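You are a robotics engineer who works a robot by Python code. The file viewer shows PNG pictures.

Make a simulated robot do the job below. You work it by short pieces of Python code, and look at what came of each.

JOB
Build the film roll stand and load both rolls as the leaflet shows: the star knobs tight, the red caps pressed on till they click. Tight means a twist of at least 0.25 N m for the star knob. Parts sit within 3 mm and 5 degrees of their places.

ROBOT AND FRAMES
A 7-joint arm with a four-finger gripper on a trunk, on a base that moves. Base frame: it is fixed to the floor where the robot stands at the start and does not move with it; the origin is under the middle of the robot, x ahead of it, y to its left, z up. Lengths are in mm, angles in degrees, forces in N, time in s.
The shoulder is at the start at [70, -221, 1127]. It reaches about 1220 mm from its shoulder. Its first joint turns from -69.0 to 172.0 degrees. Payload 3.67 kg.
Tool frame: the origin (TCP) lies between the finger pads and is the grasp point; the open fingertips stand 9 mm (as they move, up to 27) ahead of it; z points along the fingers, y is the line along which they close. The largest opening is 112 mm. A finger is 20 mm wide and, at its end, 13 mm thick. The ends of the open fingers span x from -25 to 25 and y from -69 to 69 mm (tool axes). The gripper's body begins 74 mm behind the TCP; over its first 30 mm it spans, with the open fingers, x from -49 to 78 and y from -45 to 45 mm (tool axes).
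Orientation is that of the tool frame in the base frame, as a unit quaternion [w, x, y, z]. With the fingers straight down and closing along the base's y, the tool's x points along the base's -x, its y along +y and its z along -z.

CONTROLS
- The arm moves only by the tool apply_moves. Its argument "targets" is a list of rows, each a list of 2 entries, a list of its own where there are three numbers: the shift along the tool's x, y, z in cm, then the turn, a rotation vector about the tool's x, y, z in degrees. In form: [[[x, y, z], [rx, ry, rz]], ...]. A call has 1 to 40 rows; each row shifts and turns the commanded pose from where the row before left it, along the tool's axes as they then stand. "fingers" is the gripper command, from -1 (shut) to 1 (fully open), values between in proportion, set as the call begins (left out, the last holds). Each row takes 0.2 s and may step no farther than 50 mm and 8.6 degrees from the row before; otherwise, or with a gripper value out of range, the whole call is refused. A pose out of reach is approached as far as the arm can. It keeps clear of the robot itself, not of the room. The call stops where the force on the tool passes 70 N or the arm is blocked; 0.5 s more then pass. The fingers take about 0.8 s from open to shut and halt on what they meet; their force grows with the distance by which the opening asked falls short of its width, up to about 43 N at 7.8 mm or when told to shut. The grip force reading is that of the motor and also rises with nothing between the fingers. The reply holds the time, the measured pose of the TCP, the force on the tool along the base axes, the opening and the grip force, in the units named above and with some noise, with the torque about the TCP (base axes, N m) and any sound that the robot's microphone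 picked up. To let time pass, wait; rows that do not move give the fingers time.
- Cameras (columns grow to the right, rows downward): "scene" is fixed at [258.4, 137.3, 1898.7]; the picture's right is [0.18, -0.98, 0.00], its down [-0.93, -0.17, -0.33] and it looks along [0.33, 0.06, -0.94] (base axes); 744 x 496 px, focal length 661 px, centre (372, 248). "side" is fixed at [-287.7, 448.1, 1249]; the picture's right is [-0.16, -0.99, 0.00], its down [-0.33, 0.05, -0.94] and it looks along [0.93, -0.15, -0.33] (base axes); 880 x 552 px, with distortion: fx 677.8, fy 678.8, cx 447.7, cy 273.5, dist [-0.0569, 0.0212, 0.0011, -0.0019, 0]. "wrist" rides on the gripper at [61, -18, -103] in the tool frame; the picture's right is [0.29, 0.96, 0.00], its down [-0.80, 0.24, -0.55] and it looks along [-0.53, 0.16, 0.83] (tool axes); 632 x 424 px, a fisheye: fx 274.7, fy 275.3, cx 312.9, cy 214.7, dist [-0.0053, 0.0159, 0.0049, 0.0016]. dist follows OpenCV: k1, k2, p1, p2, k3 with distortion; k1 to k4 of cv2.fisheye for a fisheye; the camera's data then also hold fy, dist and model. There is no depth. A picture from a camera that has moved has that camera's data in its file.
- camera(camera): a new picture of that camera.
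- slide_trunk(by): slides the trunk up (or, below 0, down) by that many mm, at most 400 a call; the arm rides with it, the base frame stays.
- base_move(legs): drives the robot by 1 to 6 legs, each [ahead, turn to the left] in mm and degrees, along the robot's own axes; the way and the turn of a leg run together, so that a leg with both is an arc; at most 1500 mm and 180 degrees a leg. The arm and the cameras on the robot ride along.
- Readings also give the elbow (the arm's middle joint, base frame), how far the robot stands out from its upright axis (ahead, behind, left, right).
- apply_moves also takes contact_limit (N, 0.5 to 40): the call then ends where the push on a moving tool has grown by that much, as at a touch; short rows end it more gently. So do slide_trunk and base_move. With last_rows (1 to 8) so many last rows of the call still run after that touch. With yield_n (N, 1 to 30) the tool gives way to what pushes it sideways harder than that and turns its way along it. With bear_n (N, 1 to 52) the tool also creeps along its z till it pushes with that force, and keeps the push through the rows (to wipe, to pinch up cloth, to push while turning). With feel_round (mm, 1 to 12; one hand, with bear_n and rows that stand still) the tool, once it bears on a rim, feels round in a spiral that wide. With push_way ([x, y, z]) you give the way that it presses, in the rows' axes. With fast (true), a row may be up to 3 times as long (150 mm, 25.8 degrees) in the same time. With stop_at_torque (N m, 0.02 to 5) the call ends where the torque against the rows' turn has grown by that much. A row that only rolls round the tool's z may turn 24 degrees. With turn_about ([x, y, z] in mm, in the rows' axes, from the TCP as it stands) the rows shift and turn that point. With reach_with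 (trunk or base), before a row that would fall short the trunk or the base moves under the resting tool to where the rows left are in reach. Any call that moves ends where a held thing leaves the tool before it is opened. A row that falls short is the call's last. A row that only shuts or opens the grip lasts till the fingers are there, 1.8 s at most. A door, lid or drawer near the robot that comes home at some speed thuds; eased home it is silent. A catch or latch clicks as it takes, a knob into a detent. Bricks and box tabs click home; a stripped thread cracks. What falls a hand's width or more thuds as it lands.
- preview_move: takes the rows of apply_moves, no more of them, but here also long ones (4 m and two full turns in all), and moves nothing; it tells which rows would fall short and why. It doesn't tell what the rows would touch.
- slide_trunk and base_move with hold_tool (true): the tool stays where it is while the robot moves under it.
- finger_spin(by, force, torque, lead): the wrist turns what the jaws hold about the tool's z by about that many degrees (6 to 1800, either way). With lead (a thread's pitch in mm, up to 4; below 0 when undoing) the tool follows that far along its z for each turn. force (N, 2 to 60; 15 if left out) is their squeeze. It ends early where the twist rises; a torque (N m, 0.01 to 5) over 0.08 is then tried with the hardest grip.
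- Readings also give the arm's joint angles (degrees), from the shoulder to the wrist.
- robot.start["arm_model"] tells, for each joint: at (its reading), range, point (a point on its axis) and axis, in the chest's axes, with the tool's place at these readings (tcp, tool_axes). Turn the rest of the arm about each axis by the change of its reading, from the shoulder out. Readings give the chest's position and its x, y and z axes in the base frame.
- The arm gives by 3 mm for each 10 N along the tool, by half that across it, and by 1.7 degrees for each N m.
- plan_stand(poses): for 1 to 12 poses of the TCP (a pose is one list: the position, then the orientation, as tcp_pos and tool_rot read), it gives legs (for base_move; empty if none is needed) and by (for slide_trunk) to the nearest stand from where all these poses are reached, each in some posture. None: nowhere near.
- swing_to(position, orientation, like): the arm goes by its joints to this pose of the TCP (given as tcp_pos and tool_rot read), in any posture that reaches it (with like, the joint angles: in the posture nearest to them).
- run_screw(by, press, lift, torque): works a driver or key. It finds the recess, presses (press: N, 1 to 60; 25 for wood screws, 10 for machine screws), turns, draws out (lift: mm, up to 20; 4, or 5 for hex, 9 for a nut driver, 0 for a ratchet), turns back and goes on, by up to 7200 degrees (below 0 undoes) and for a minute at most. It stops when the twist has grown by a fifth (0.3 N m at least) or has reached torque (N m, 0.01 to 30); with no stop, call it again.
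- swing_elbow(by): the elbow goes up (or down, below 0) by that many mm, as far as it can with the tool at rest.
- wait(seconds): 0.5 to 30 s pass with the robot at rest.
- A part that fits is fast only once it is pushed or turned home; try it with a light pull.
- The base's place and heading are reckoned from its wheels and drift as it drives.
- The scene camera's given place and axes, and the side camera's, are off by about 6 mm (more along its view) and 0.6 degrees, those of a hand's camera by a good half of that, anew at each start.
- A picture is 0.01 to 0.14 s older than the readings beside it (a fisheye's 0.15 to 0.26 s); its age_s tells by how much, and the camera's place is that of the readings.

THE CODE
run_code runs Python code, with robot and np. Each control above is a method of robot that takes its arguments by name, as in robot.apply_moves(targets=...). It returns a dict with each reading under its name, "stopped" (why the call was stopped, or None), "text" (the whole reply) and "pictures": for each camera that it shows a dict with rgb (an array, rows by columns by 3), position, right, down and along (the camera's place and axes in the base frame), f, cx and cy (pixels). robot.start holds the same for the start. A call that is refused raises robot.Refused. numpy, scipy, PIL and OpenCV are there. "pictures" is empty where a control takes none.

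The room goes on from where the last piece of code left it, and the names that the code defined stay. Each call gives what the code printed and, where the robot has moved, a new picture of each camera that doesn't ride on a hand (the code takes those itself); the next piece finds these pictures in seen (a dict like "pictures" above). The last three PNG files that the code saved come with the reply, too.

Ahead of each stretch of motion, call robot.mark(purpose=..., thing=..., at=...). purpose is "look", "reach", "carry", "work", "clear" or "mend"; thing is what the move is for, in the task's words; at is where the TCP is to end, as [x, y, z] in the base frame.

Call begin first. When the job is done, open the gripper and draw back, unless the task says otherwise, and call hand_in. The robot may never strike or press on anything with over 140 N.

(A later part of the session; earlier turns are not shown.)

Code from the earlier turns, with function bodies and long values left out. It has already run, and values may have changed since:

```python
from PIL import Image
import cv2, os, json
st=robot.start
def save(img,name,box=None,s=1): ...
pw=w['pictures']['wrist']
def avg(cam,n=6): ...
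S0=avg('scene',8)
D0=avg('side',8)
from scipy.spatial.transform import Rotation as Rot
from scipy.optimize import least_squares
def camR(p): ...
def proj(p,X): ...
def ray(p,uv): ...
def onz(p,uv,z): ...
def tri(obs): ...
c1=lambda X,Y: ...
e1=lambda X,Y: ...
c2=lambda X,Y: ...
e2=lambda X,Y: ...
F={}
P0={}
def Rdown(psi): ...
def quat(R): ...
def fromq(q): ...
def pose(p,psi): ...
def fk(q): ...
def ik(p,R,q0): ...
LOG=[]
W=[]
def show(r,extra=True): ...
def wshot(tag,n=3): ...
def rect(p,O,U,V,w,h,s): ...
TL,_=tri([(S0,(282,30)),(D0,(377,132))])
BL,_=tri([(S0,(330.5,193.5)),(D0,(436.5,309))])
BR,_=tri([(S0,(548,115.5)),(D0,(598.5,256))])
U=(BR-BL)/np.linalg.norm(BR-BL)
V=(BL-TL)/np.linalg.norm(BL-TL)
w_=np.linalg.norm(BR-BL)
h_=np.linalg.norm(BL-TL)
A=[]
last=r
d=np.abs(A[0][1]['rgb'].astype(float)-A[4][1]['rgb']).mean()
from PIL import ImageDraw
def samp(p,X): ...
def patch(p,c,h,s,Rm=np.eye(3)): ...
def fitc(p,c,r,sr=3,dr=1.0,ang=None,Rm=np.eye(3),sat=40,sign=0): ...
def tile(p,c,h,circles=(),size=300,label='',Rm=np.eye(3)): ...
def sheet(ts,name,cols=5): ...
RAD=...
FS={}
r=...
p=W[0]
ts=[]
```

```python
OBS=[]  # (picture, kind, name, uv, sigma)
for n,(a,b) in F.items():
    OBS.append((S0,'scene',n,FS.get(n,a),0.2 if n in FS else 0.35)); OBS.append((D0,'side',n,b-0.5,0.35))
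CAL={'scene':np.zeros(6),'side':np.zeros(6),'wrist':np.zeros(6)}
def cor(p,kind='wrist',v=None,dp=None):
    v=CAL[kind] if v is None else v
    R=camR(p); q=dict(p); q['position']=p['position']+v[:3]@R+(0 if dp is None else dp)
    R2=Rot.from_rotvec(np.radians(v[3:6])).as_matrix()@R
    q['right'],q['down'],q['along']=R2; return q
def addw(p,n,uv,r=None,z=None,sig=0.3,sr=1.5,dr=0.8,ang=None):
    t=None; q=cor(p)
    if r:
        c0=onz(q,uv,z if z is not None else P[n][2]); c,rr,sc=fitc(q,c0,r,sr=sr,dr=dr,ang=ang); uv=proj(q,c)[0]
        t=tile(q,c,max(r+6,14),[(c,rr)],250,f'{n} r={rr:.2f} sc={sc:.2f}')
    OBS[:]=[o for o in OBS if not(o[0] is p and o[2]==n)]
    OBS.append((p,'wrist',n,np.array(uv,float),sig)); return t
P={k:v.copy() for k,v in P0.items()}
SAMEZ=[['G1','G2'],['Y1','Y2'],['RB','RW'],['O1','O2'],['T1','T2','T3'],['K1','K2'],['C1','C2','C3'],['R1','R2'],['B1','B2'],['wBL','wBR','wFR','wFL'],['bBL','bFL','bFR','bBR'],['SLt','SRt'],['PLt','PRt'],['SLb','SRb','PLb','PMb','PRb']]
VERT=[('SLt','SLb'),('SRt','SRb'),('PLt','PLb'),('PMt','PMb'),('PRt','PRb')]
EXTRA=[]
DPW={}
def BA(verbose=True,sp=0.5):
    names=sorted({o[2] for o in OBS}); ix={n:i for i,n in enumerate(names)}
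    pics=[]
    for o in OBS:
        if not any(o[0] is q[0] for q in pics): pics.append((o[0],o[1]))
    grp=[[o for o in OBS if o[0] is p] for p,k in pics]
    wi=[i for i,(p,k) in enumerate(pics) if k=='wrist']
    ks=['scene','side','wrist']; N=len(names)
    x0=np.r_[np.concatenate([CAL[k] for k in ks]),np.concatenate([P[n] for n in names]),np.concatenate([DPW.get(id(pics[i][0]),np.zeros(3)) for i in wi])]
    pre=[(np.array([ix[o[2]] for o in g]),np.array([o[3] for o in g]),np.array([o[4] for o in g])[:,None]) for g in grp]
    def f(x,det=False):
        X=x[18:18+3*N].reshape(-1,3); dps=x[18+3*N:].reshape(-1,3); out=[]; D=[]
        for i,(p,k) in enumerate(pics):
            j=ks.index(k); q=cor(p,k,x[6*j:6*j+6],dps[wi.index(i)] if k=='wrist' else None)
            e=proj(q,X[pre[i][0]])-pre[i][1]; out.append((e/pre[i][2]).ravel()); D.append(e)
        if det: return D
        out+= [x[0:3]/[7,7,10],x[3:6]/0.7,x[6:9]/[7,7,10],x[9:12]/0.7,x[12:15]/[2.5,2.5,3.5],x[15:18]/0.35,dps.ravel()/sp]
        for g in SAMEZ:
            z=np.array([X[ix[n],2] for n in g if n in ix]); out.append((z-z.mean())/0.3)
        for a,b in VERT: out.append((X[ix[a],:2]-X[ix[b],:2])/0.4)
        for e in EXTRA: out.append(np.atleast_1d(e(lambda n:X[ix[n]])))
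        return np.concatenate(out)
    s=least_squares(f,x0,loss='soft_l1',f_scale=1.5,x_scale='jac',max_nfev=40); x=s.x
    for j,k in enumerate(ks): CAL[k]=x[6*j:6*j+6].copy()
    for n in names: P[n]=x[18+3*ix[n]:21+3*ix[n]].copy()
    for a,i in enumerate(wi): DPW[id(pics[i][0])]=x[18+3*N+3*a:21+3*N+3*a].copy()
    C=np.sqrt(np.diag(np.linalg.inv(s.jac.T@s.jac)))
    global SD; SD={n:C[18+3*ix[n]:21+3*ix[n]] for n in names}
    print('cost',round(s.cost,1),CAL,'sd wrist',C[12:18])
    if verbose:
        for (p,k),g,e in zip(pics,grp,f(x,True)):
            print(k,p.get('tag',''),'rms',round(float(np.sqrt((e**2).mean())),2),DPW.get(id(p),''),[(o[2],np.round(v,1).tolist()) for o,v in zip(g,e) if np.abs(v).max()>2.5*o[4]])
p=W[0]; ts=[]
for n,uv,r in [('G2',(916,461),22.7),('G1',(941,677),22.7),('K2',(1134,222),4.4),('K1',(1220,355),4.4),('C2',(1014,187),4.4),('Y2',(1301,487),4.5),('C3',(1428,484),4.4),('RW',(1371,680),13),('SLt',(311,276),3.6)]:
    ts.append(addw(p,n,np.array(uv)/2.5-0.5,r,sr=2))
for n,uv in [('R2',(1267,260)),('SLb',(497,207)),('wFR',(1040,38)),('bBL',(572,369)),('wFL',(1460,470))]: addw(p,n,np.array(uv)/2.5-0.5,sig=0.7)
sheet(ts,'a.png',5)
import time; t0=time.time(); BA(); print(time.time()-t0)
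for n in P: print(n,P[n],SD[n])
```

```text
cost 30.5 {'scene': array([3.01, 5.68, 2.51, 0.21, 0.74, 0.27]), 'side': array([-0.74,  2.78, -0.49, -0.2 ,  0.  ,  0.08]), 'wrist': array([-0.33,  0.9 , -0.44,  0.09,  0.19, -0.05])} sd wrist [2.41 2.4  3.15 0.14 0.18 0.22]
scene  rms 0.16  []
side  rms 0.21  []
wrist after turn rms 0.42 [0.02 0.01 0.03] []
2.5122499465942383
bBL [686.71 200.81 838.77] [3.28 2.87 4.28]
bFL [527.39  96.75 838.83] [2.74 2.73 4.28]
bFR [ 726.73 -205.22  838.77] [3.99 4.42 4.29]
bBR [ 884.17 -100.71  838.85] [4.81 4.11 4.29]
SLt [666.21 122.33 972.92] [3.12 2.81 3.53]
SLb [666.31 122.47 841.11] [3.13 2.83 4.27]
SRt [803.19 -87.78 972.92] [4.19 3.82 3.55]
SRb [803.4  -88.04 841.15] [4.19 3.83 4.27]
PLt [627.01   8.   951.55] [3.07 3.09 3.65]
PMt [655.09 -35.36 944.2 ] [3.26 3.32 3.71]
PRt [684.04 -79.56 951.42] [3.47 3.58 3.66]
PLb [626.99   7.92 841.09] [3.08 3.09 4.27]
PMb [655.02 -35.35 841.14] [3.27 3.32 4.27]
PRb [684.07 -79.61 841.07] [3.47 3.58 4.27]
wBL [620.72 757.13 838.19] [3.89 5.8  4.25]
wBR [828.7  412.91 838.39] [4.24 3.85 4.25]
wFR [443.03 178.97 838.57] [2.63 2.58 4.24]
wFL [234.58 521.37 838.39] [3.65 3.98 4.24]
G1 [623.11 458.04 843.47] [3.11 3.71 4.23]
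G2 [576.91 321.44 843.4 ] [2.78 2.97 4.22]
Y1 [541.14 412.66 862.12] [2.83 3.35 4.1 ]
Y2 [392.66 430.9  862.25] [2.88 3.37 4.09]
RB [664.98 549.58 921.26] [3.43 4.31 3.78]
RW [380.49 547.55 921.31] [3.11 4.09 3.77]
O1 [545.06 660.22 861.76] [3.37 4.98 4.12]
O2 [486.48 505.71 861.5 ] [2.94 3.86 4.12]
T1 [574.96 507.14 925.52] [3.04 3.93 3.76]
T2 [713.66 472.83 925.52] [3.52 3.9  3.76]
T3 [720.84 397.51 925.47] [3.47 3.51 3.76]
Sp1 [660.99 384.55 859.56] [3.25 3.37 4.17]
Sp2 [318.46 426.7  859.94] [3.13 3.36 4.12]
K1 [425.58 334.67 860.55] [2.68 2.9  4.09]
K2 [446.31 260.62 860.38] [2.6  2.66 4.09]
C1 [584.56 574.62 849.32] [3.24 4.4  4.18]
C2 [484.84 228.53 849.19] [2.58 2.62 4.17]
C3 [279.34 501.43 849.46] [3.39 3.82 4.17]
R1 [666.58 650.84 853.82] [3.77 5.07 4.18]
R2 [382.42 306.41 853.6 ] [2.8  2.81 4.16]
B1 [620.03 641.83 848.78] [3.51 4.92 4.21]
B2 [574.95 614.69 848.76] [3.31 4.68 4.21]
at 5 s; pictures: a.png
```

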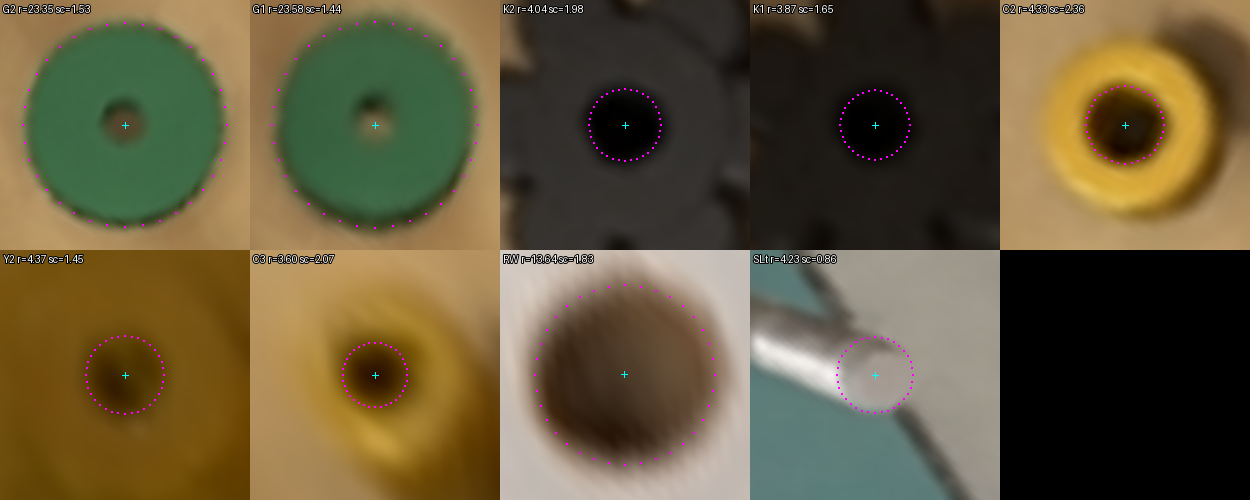

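```python
def tpose(r): return np.array(r['tcp_pos'],float),fromq(r['tool_rot']).as_matrix()
for r_,q_ in [(st,pw)]+A[:3]:
    t_,R_=tpose(r_); print(R_.T@(q_['position']-t_),(camR(q_)@R_).round(4).tolist())
Rct=np.mean([camR(q_)@tpose(r_)[1] for r_,q_ in A+[(st,pw)]],axis=0); u_,s_,v_=np.linalg.svd(Rct); Rct=u_@v_
def toolcam(p):
    q=dict(p); q['position']=np.array([61.,-18,-103.5]); q['right'],q['down'],q['along']=Rct; return q
def overlay(p,pts,box,s,name,gam=1.0):
    img=255*(np.clip(p['rgb'],0,255)/255)**gam
    im=Image.fromarray(img.astype(np.uint8)).crop(box); im=im.resize((int(im.width*s),int(im.height*s)),Image.BICUBIC); d=ImageDraw.Draw(im)
    if len(pts):
        for u,v in proj(p,pts):
            x=(u+0.5-box[0])*s; y=(v+0.5-box[1])*s; d.ellipse([x-1.5,y-1.5,x+1.5,y+1.5],fill=(255,0,255))
    if name: im.save(name)
    return im
q=cor(toolcam(W[0]))
pts=np.array([[x,y,z] for x in(25,5,-5,-25) for y in(-56,56) for z in (9,-10,-29)],float)
overlay(q,pts,(130,100,230,250),9,'a.png',0.6); overlay(q,pts,(385,170,510,320),9,'b.png',0.6)
```

```text
[  61.8  -18.3 -104.1] [[0.2888, 0.9574, -0.0014], [-0.7984, 0.24, -0.5522], [-0.5283, 0.1606, 0.8337]]
[  59.82  -18.25 -103.3 ] [[0.2884, 0.9575, -0.001], [-0.7972, 0.2395, -0.5542], [-0.5304, 0.1606, 0.8324]]
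[  59.82  -18.25 -103.4 ] [[0.2883, 0.9575, -0.0009], [-0.7972, 0.2395, -0.5542], [-0.5305, 0.1605, 0.8324]]
[  59.76  -18.17 -103.3 ] [[0.2884, 0.9575, -0.0009], [-0.7971, 0.2396, -0.5543], [-0.5305, 0.1606, 0.8323]]
at 5 s; pictures: a.png, b.png
```

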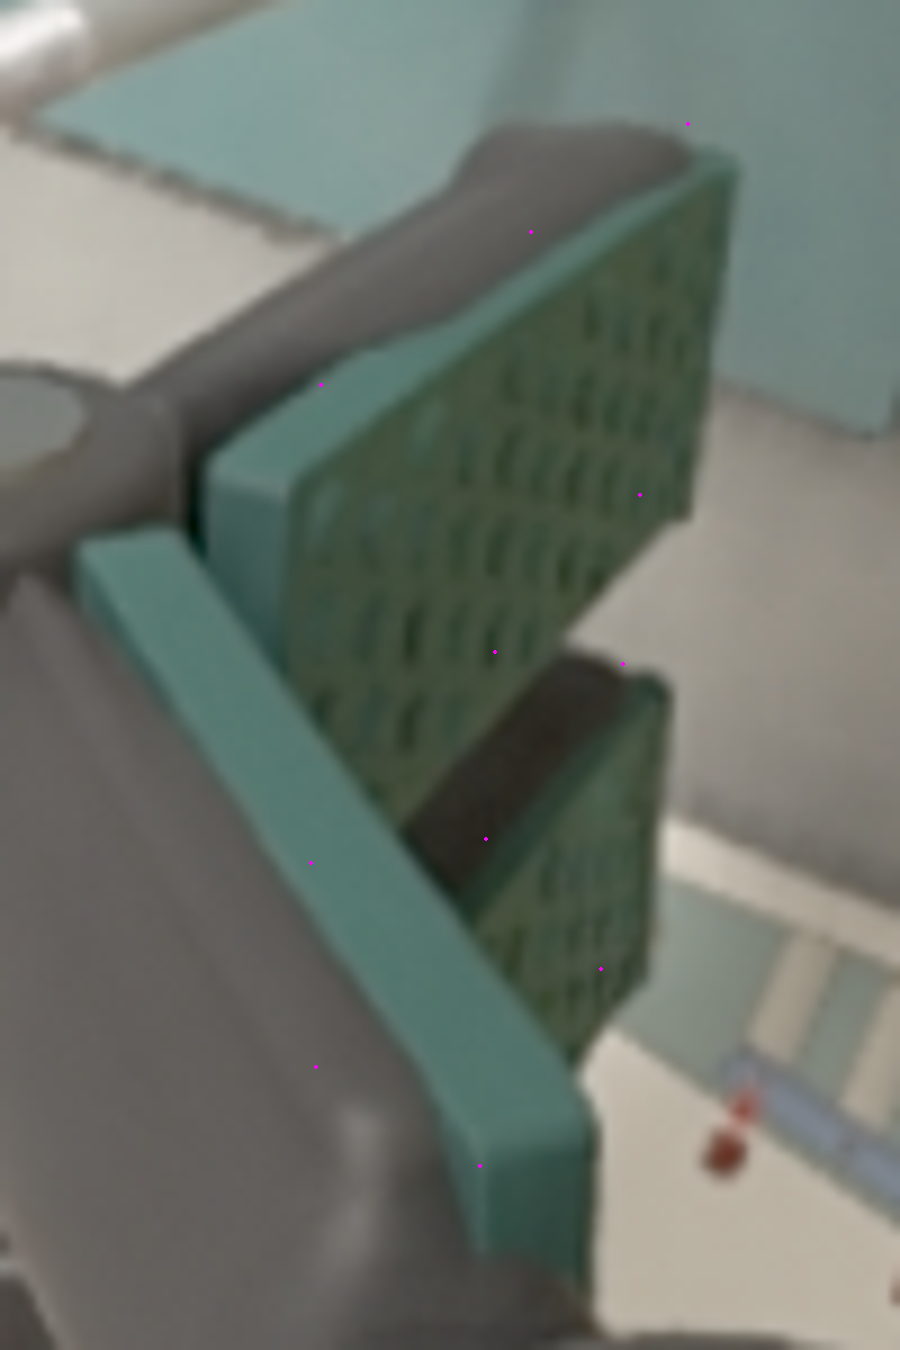

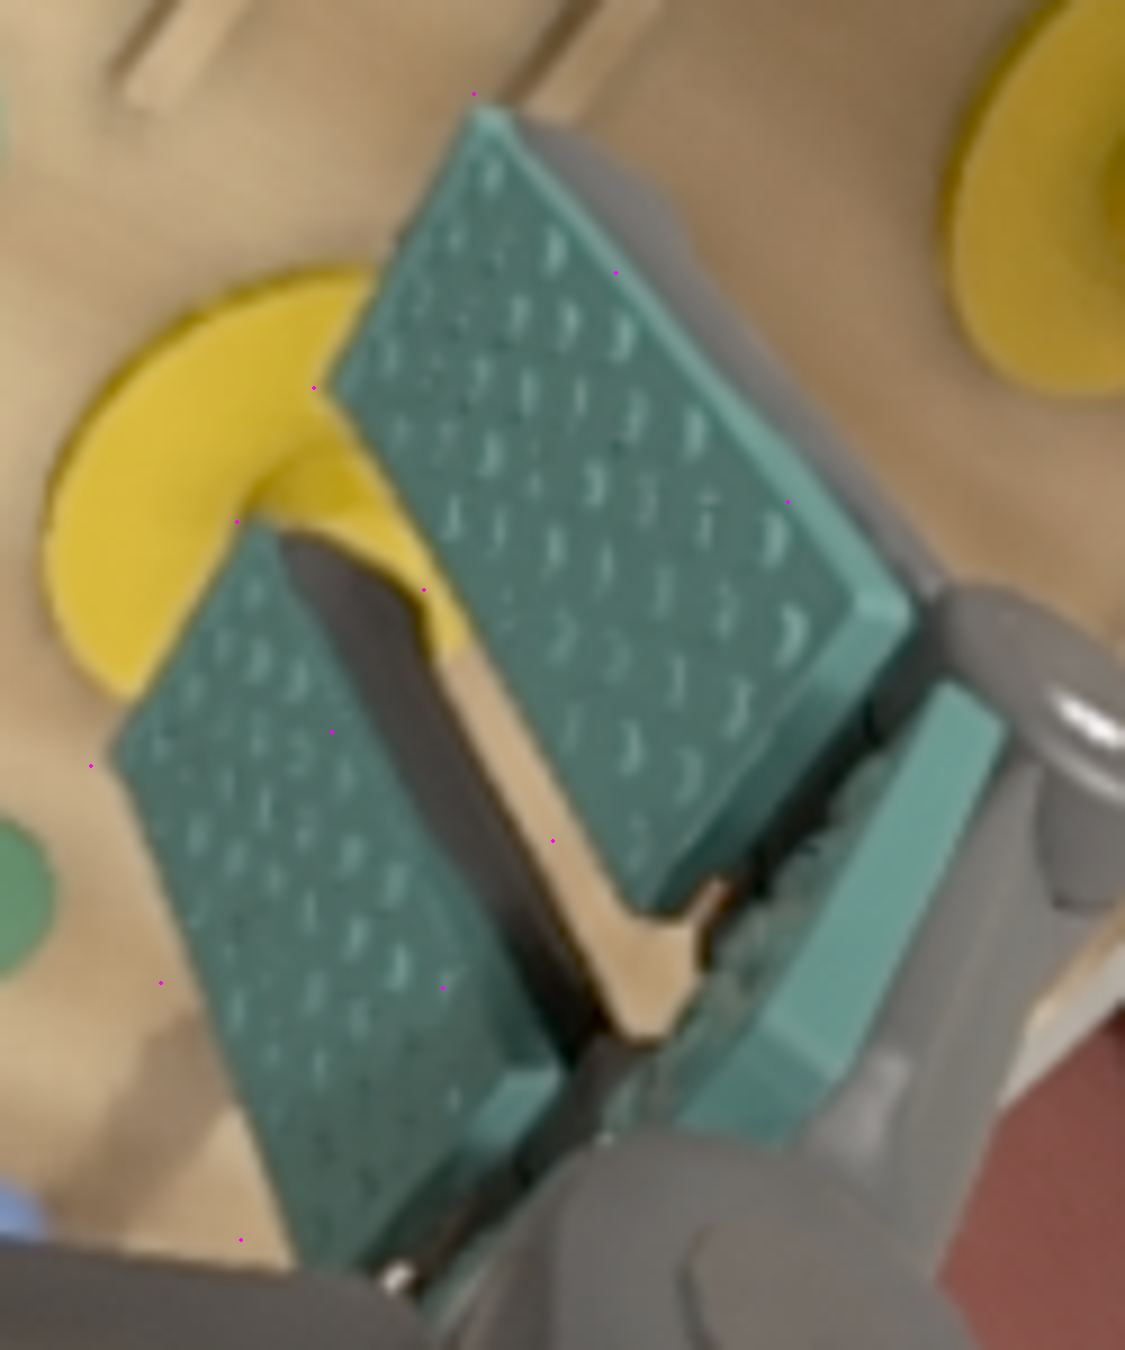

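```python
pa=lambda X,Y:(130+X/9-0.5,100+Y/9-0.5); pb=lambda X,Y:(385+X/9-0.5,170+Y/9-0.5)
FP=[((1,0,-1,0),pa(738,158)),((1,1,-1,0),pa(692,518)),((-1,1,-1,0),pa(672,682)),((-1,0,-1,0),pa(648,975)),
    ((1,0,1,0),pb(478,100)),((1,1,1,0),pb(324,388)),((-1,1,1,0),pb(246,515)),((-1,0,1,0),pb(106,752)),
    ((1,0,1,1),pb(857,600)),((1,1,1,1),pb(640,918)),((1,0,-1,1),pa(292,492))]
def fpn(x):
    q=cor(toolcam(W[0]),'wrist',x[:6]); xo,xi,hy,zt,zr=x[6:]
    X=np.array([[a*(xi if b else xo),c*hy,zr if d else zt] for (a,b,c,d),uv in FP])
    e=proj(q,X)-np.array([uv for _,uv in FP])
    return np.r_[e.ravel()/0.5,x[:3]/3,(x[3:6]-CAL['wrist'][3:])/0.2,(xo-25)/0.4,(xi-5)/0.4,(hy-56)/0.3,(zt-9)/0.5]
s=least_squares(fpn,np.r_[np.zeros(6),25,5,56,9,-35]); print(s.x,s.fun[:22]*0.5,np.sqrt(np.diag(np.linalg.inv(s.jac.T@s.jac))))
print(cor(toolcam(W[0]),'wrist',s.x[:6])['position'])
def topview(p,c,h,s,name,step=50):
    im=Image.fromarray(patch(p,c,h,s).astype(np.uint8)); d=ImageDraw.Draw(im)
    for x in range(int((c[0]-h)//step+1)*step,int(c[0]+h),step):
        X=(x-c[0]+h)*s; d.line([X,0,X,im.height],fill=(255,255,255)); d.text((X+2,2),str(x),fill=(255,255,0))
    for y in range(int((c[1]-h)//step+1)*step,int(c[1]+h),step):
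        Y=(c[1]+h-y)*s; d.line([0,Y,im.width,Y],fill=(255,255,255)); d.text((2,Y+2),str(y),fill=(255,255,0))
    im.save(name)
topview(cor(S0,'scene'),np.array([530,465,847.]),310,2.2,'a.png')
```

```text
[ -2.08   1.39  -3.07  -0.2    0.22  -0.53  24.62   5.21  56.01   9.09 -36.49] [-0.38 -0.19 -0.45 -0.95 -0.22  0.12 -0.11  0.03 -0.14 -0.08  0.32 -0.91  0.36  0.36  0.64  0.07  0.64 -0.18 -1.65  1.17  0.89  0.23] [0.37 0.46 0.78 0.15 0.15 0.07 0.17 0.12 0.28 0.49 0.59]
[  60.92  -20.15 -106.83]
at 5 s; pictures: a.png
```

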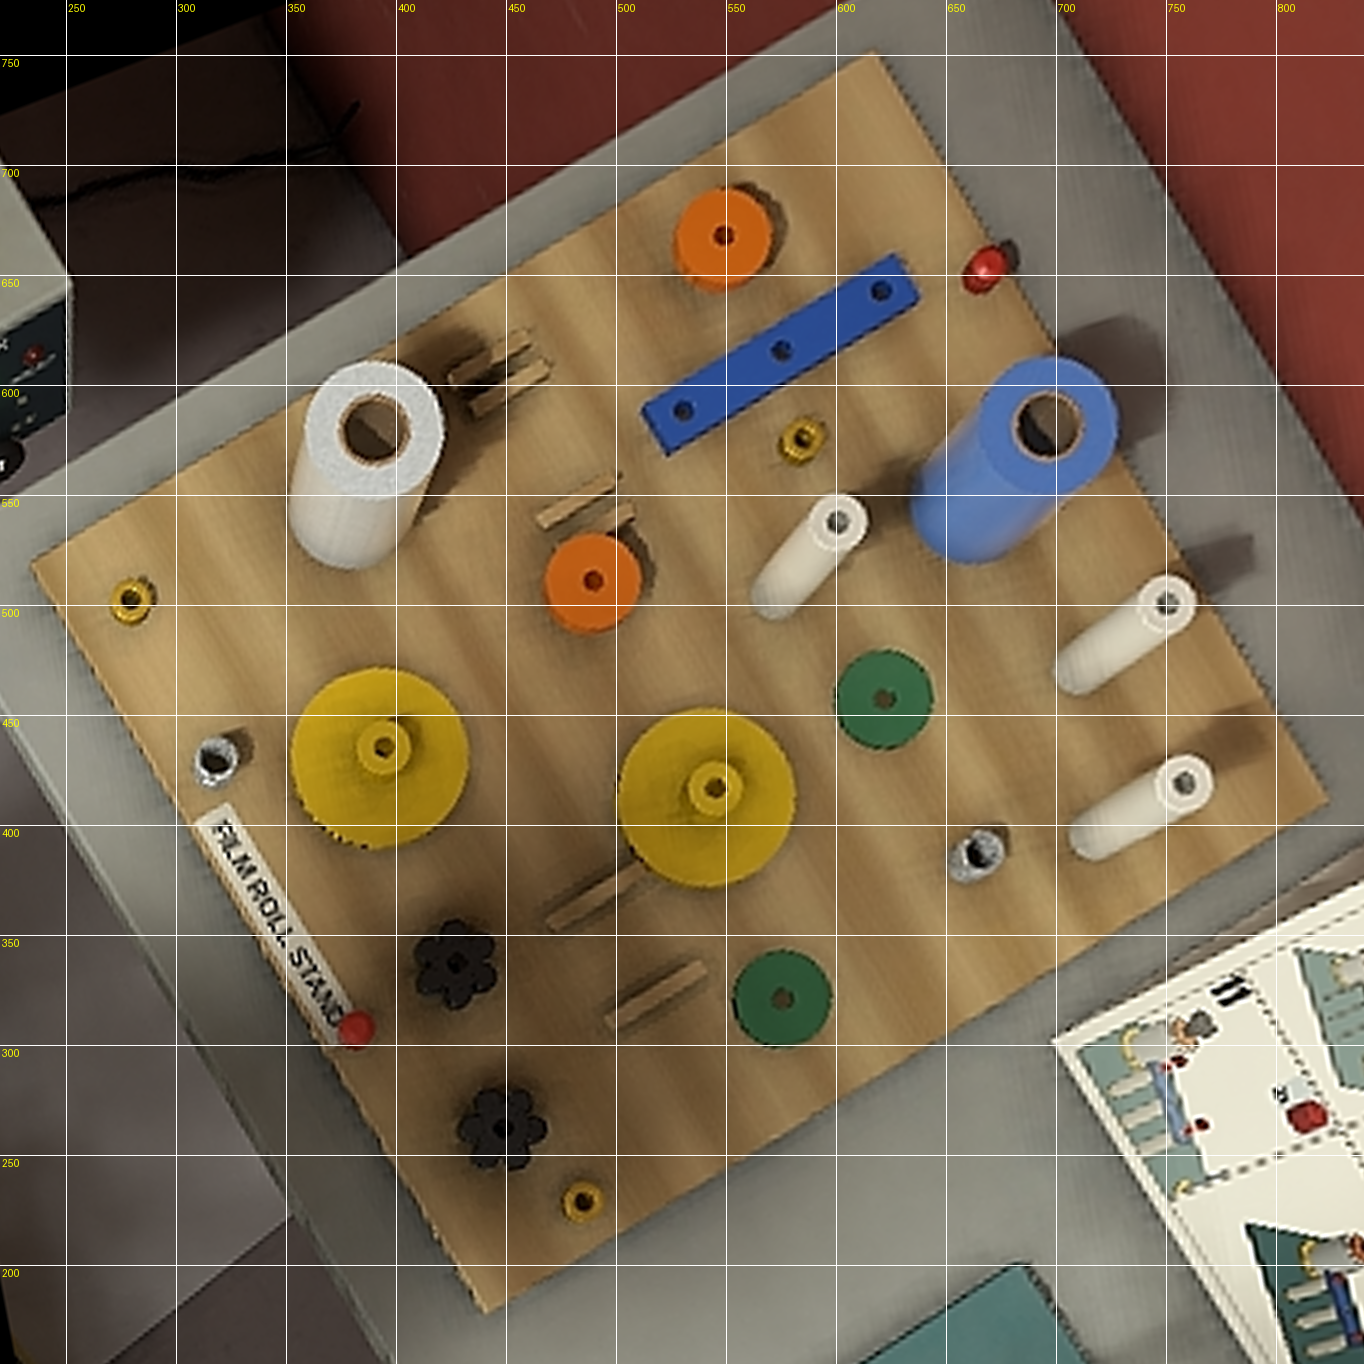

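```python
from scipy.spatial.transform import Slerp
HE=s.x[:6].copy()
def cur(): return np.array(last['tcp_pos'],float),fromq(last['tool_rot'])
def psi_of(R):
    x=R.as_matrix()[:,0]; return float(np.degrees(np.arctan2(-x[1],-x[0])))
def fcmd(mm): return float(np.clip(mm/56-1,-1,1))
def torows(p0,R0,poses):
    rows=[]
    for p,R in poses:
        rows.append([(R0.inv().apply(p-p0)/10).tolist(),np.degrees((R0.inv()*R).as_rotvec()).tolist()]); p0,R0=p,R
    return rows
def plan(wps,R1=None,v=220,acc=450,blend=50,rspan=(0,1),w=38,p0=None,R0=None,vend=0):
    if p0 is None: p0,R0=cur()
    if R1 is None: R1=R0
    elif not isinstance(R1,Rot): R1=Rdown(R1)
    pts=[p0]+[np.array(a,float) for a in wps]; path=[pts[0]]
    for i in range(1,len(pts)-1):
        a,b,c=pts[i-1:i+2]; la,lc=np.linalg.norm(a-b),np.linalg.norm(c-b)
        bl=blend[i-1] if isinstance(blend,(list,tuple)) else blend
        da=min(bl,la*(1 if i==1 else .5)); dc=min(bl,lc*(1 if i==len(pts)-2 else .5))
        A_=b+(a-b)/max(la,1e-9)*da; C_=b+(c-b)/max(lc,1e-9)*dc
        path+=[(1-t)**2*A_+2*t*(1-t)*b+t*t*C_ for t in np.linspace(0,1,25)]
    path.append(pts[-1]); path=np.array(path); sl=np.r_[0,np.cumsum(np.linalg.norm(np.diff(path,axis=0),axis=1)+1e-9)]; L=sl[-1]
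    rv=(R0.inv()*R1).as_rotvec(); ang=np.degrees(np.linalg.norm(rv))
    ss=np.linspace(0,L,600); u=np.clip((ss/L-rspan[0])/(rspan[1]-rspan[0]),0,1); fr=0.5*u+0.5*(3*u*u-2*u**3)
    vm=np.minimum(v,w/np.maximum(np.gradient(fr*ang,ss),1e-9)); vm[0]=min(vm[0],10); vm[-1]=min(vm[-1],max(vend,10)); ds=L/599
    for i in range(1,600): vm[i]=min(vm[i],np.sqrt(vm[i-1]**2+2*acc*ds))
    for i in range(598,-1,-1): vm[i]=min(vm[i],np.sqrt(vm[i+1]**2+2*acc*ds))
    tt=np.r_[0,np.cumsum(ds/((vm[1:]+vm[:-1])/2))]; n=max(1,int(np.ceil(tt[-1]/0.2)))
    sk=np.interp(np.arange(1,n+1)/n*tt[-1],tt,ss)
    poses=[(np.array([np.interp(a,sl,path[:,j]) for j in range(3)]),R0*Rot.from_rotvec(rv*np.interp(a,ss,fr))) for a in sk]
    return torows(p0,R0,poses),poses
def do(rows,quiet=False,**kw):
    global last
    last=robot.apply_moves(targets=rows,**kw); LOG.append({k:v for k,v in last.items() if k!='pictures'})
    if not quiet:
        show(last); p,R=cur(); print('    psi',round(psi_of(R),2),'tilt',np.degrees(R.as_matrix()[:2,2]).round(2))
    return last
def go(wps,R1=None,fingers=None,hold=0,**kw):
    ex={k:kw.pop(k) for k in list(kw) if k in('contact_limit','last_rows','yield_n','bear_n')}
    rows,poses=plan(wps,R1,**kw); rows=rows+[[[0,0,0],[0,0,0]]]*hold
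    if fingers is not None: ex['fingers']=fcmd(fingers)
    return do(rows,**ex)
def still(n=2,**kw): return do([[[0,0,0],[0,0,0]]]*n,**kw)
def wshot(tag,n=2):
    p=avg('wrist',n); p['tag']=tag; p['state']={k:v for k,v in last.items() if k not in('pictures','text')}; W.append(p)
    t_,R_=tpose(last); print('W',len(W)-1,'cam in tool',R_.T@(p['position']-t_),np.degrees(Rot.from_matrix(Rct.T@camR(p)@R_).as_rotvec()))
    return p
g=P['G2']; tgt=[g[0],g[1],915]
robot.mark(purpose='reach',thing='green washer',at=[float(g[0]),float(g[1]),866])
rows,poses=plan([[g[0],g[1],985],tgt],0,blend=70,rspan=(0,0.85)); print(len(rows)); print(robot.preview_move(targets=rows)['text'])
do(rows,fingers=fcmd(56))
p=wshot('over G2'); save(p['rgb'],'w.png',s=2.5)
```

```text
8
every row is in reach
t 7.1 pos [577.2, 323.5, 917.6] F [1.6, -0.1, -0.3] T [0.02, 0.0, 0.01] open 55.7 grip 0.0 stopped None
    joint angles: [147.4, -12.9, 0.6, 117.7, 21.0, -30.6, 31.2]
    joints allow a turn about the tool's z of: [0.0, -280.0]
    psi -0.0 tilt [0.11 0.11]
W 1 cam in tool [  61.    -16.4  -102.06] [-0.12  0.02 -0.03]
at 7 s; pictures: scene, side, w.png
```

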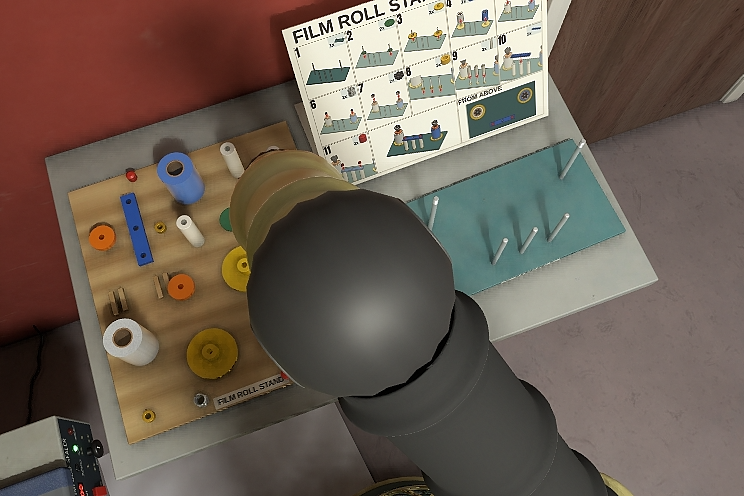

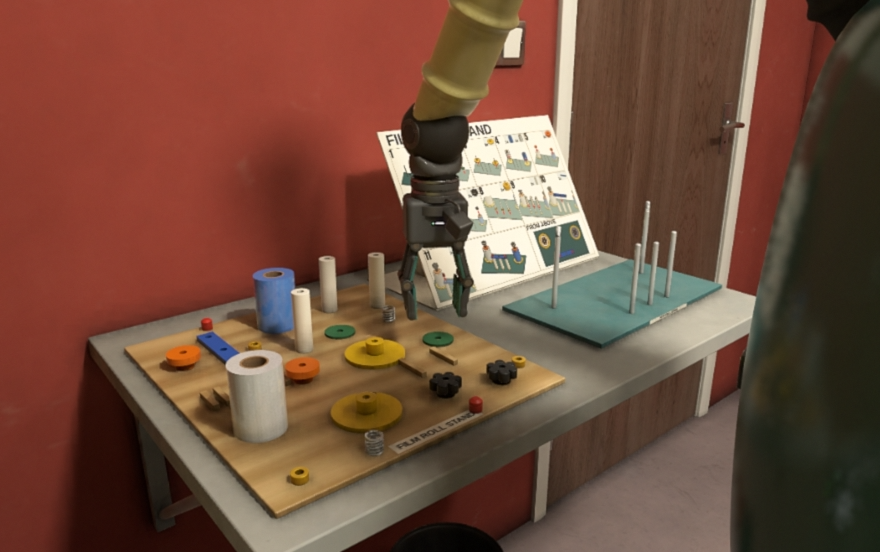

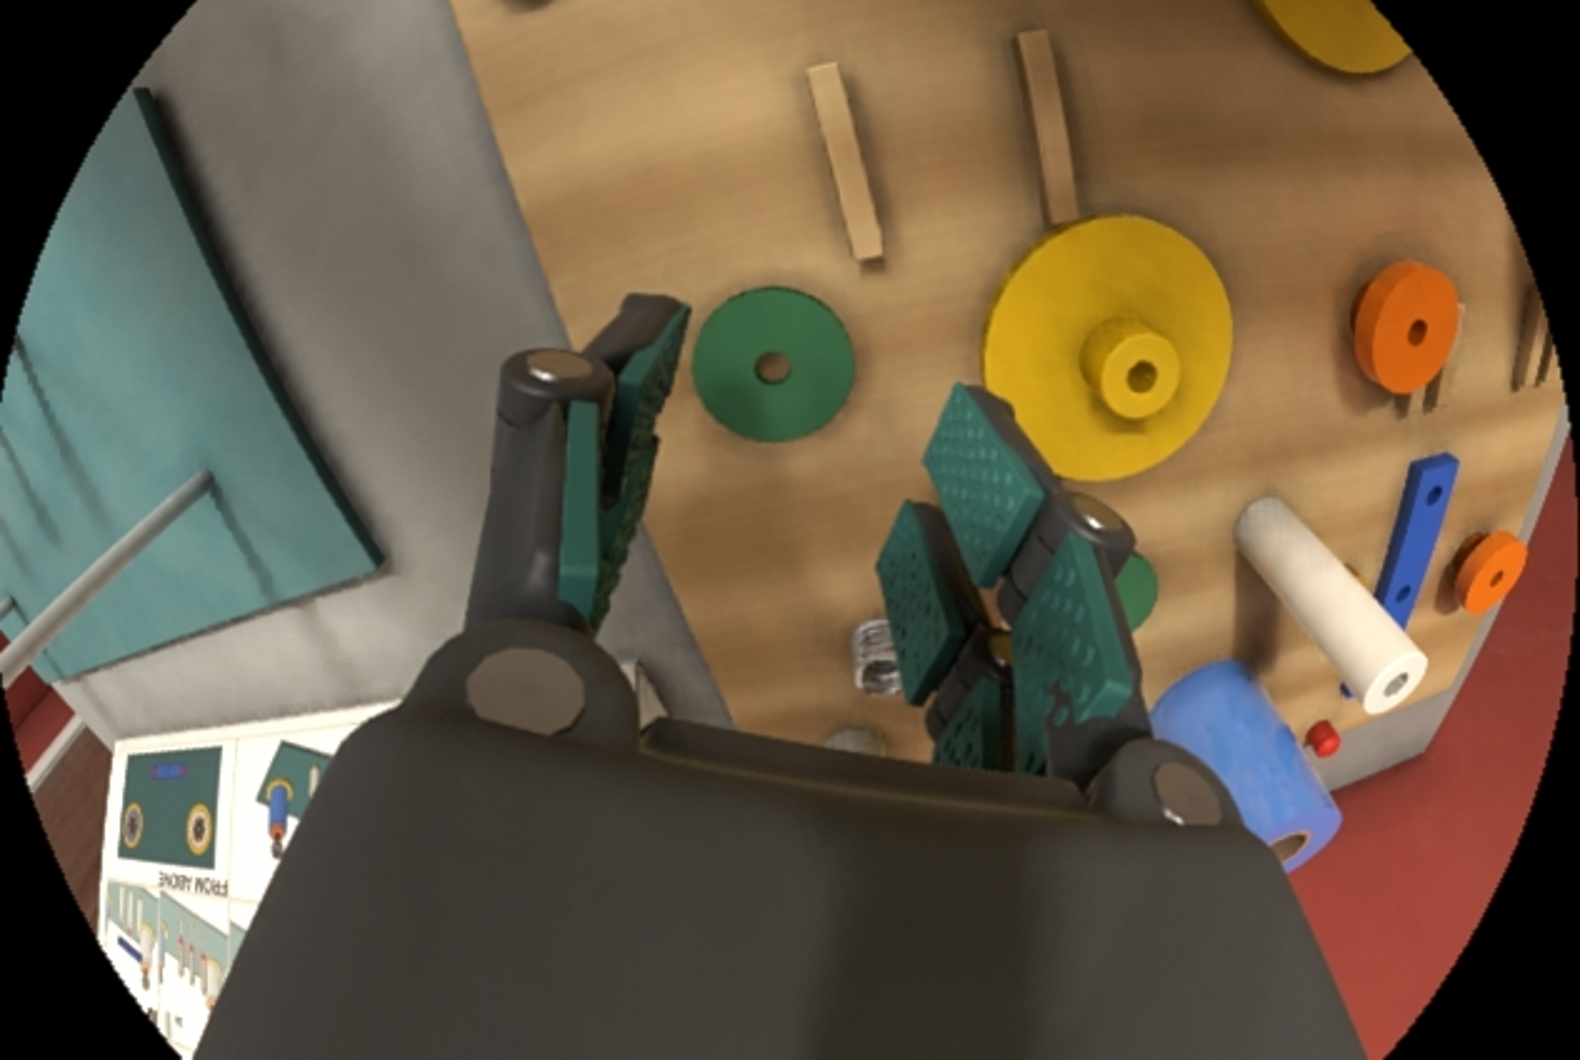

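```python
p=W[1]; ts=[]
for n,uv,r in [('G2',(773,367),4.6),('Y1',(1142,376),4.6),('O2',(1417,332),4.4),('O1',(1497,578),4.4),('B2',(1402,594),4.6),('T1',(1398,683),4.6)]:
    ts.append(addw(p,n,np.array(uv)/2.5-0.5,r,sr=2,sig=0.2 if n in('G2','Y1') else 0.3))
P['B3']=2*P['B2']-P['B1']; SAMEZ[8].append('B3')
c,rr,sc=fitc(cor(S0,'scene'),P['B3'],4.6,sr=2); OBS.append((S0,'scene','B3',proj(cor(S0,'scene'),c)[0],0.2))
ts.append(addw(p,'B3',np.array((1434,494))/2.5-0.5,4.6,sr=2))
ts.append(addw(W[0],'G2',np.array((916,461))/2.5-0.5,4.6,sr=1.5)); ts.append(addw(W[0],'G1',np.array((941,677))/2.5-0.5,4.6,sr=1.5,sig=0.5))
for n,uv in [('bBL',(378,568)),('bFL',(136,89)),('SLb',(207,479))]: addw(p,n,np.array(uv)/2.5-0.5,sig=0.7)
sheet(ts,'a.png',5)
BA(sp=0.7)
for n in ['G2','G1','Y1','SLt','SRt','wFR','bBL','O1']: print(n,P[n],SD[n])
# same with the TCP reading as the pose source
def viaTCP(p):
    t_,R_=tpose(p['state']); q=dict(p); q['position']=t_+R_@np.array([61.,-18,-103.5]); q['right'],q['down'],q['along']=Rct@R_.T; return q
def toolxy(p,uv,z):
    return onz(cor(toolcam(p),'wrist',HE),uv,z)
uvG=[o[3] for o in OBS if o[0] is p and o[2]=='G2'][0]
for z in (70,74,78): print(z,toolxy(p,uvG,z))
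q=cor(toolcam(p),'wrist',HE)
for uv,y in [((691,307),-27.85),((959,382),27.85),((922,460),27.85),((908,501),27.85),((876,567),27.85)]:
    d=ray(q,np.array(uv)/2.5-0.5)[0]; print(q['position']+d*(y-q['position'][1])/d[1])
for a in (10,-10,60,-60):
    print(a,robot.preview_move(targets=[[[0,0,0],[0,0,a]]])['text'])
```

```text
cost 33.4 {'scene': array([2.72, 5.04, 3.19, 0.24, 0.66, 0.22]), 'side': array([-0.81,  2.05,  1.25, -0.22, -0.08,  0.1 ]), 'wrist': array([-2.1 ,  0.61, -0.76, -0.08,  0.07, -0.22])} sd wrist [1.45 1.91 2.55 0.12 0.15 0.21]
scene  rms 0.17  []
side  rms 0.21  []
wrist after turn rms 0.44 [0.19 0.12 0.23] []
wrist over G2 rms 0.13 [-0.16 -0.09 -0.18] []
G2 [577.11 320.08 844.73] [1.39 1.36 3.23]
G1 [623.17 456.14 844.73] [1.56 1.72 3.24]
Y1 [541.4  411.05 863.15] [1.55 1.59 3.17]
SLt [665.96 121.24 974.07] [1.52 1.57 2.98]
SRt [802.53 -88.78 974.09] [2.38 2.62 3.  ]
wFR [443.34 177.84 839.68] [1.88 1.66 3.24]
bBL [686.4  199.33 840.23] [1.49 1.44 3.25]
O1 [545.62 658.12 862.58] [2.12 2.65 3.18]
70 [ 0.63 -5.06 70.  ]
74 [-0.73 -4.72 74.  ]
78 [-2.1  -4.38 78.  ]
[ 24.5  -27.85  24.03]
[25.29 27.85 22.75]
[ 5.28 27.85 25.06]
[-4.18 27.85 22.87]
[-24.12  27.85  24.58]
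10 every row is in reach
-10 every row is in reach
60 every row is in reach
-60 every row is in reach
at 7 s; pictures: scene, side, a.png
```

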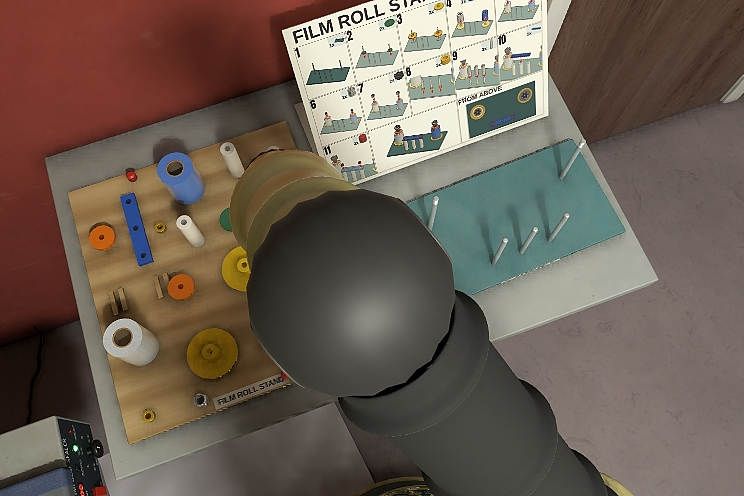

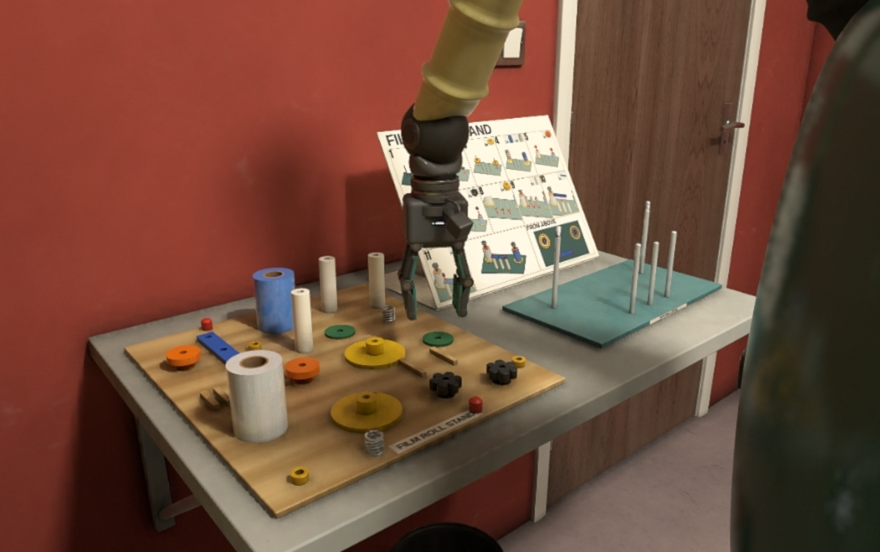

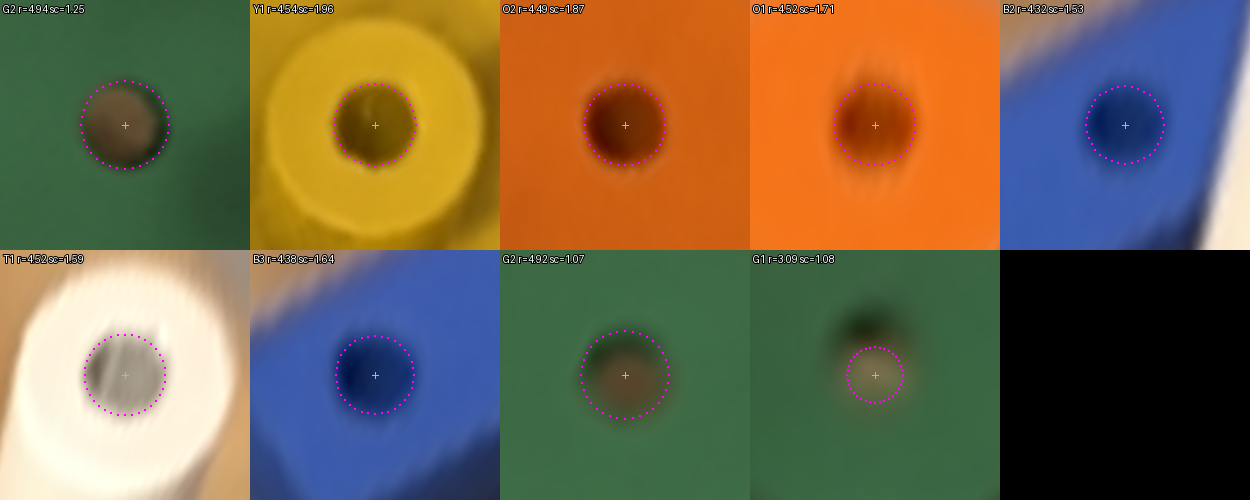

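```python
def camtcp(p=None):
    if p is None: p=robot.camera(camera='wrist')['pictures']['wrist']
    R=camR(p).T@Rct
    return p['position']-R@np.array([61.,-18,-103.5]),R
t_,R_=cur()
tg=t_+R_.apply([-0.5,-4.8,0])
go([[tg[0],tg[1],t_[2]-20],[tg[0],tg[1],t_[2]-43]],0,blend=20,v=120)
print(camtcp()[0])
rows=[[[0,0,0.2],[0,0,0]]]*8+[[[0,0,-0.2],[0,0,0]]]
do(rows,contact_limit=3,last_rows=1)
print(camtcp()[0])
p=wshot('at G2'); save(p['rgb'],'w.png',(200,80,440,280),5)
d=avg('side',3); save(d['rgb'],'d.png',(390,280,490,360),10)
```

```text
t 7.9 pos [578.3, 319.7, 873.3] F [0.7, -0.1, 3.1] T [-0.08, -0.15, 0.02] open 55.7 grip 0.3 stopped None
    joint angles: [143.2, -12.0, 0.7, 118.0, 21.3, -26.1, 30.4]
    joints allow a turn about the tool's z of: [10.0, -280.0]
    psi 0.11 tilt [0. 0.]
[577.21 318.66 872.15]
t 9.2 pos [577.5, 319.9, 877.0] F [0.3, 0.0, 0.0] T [0.02, -0.01, -0.02] open 55.7 grip 0.0 stopped None
    joint angles: [143.4, -12.0, 0.7, 118.0, 21.2, -26.3, 30.4]
    joints allow a turn about the tool's z of: [10.0, -280.0]
    a touch in row 2; it went on from row 9
    psi -0.0 tilt [0. 0.]
[577.89 319.33 874.68]
W 2 cam in tool [  60.6  -18.5 -101.2] [-0.09  0.01  0.08]
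at 9 s; pictures: scene, side, w.png, d.png
```

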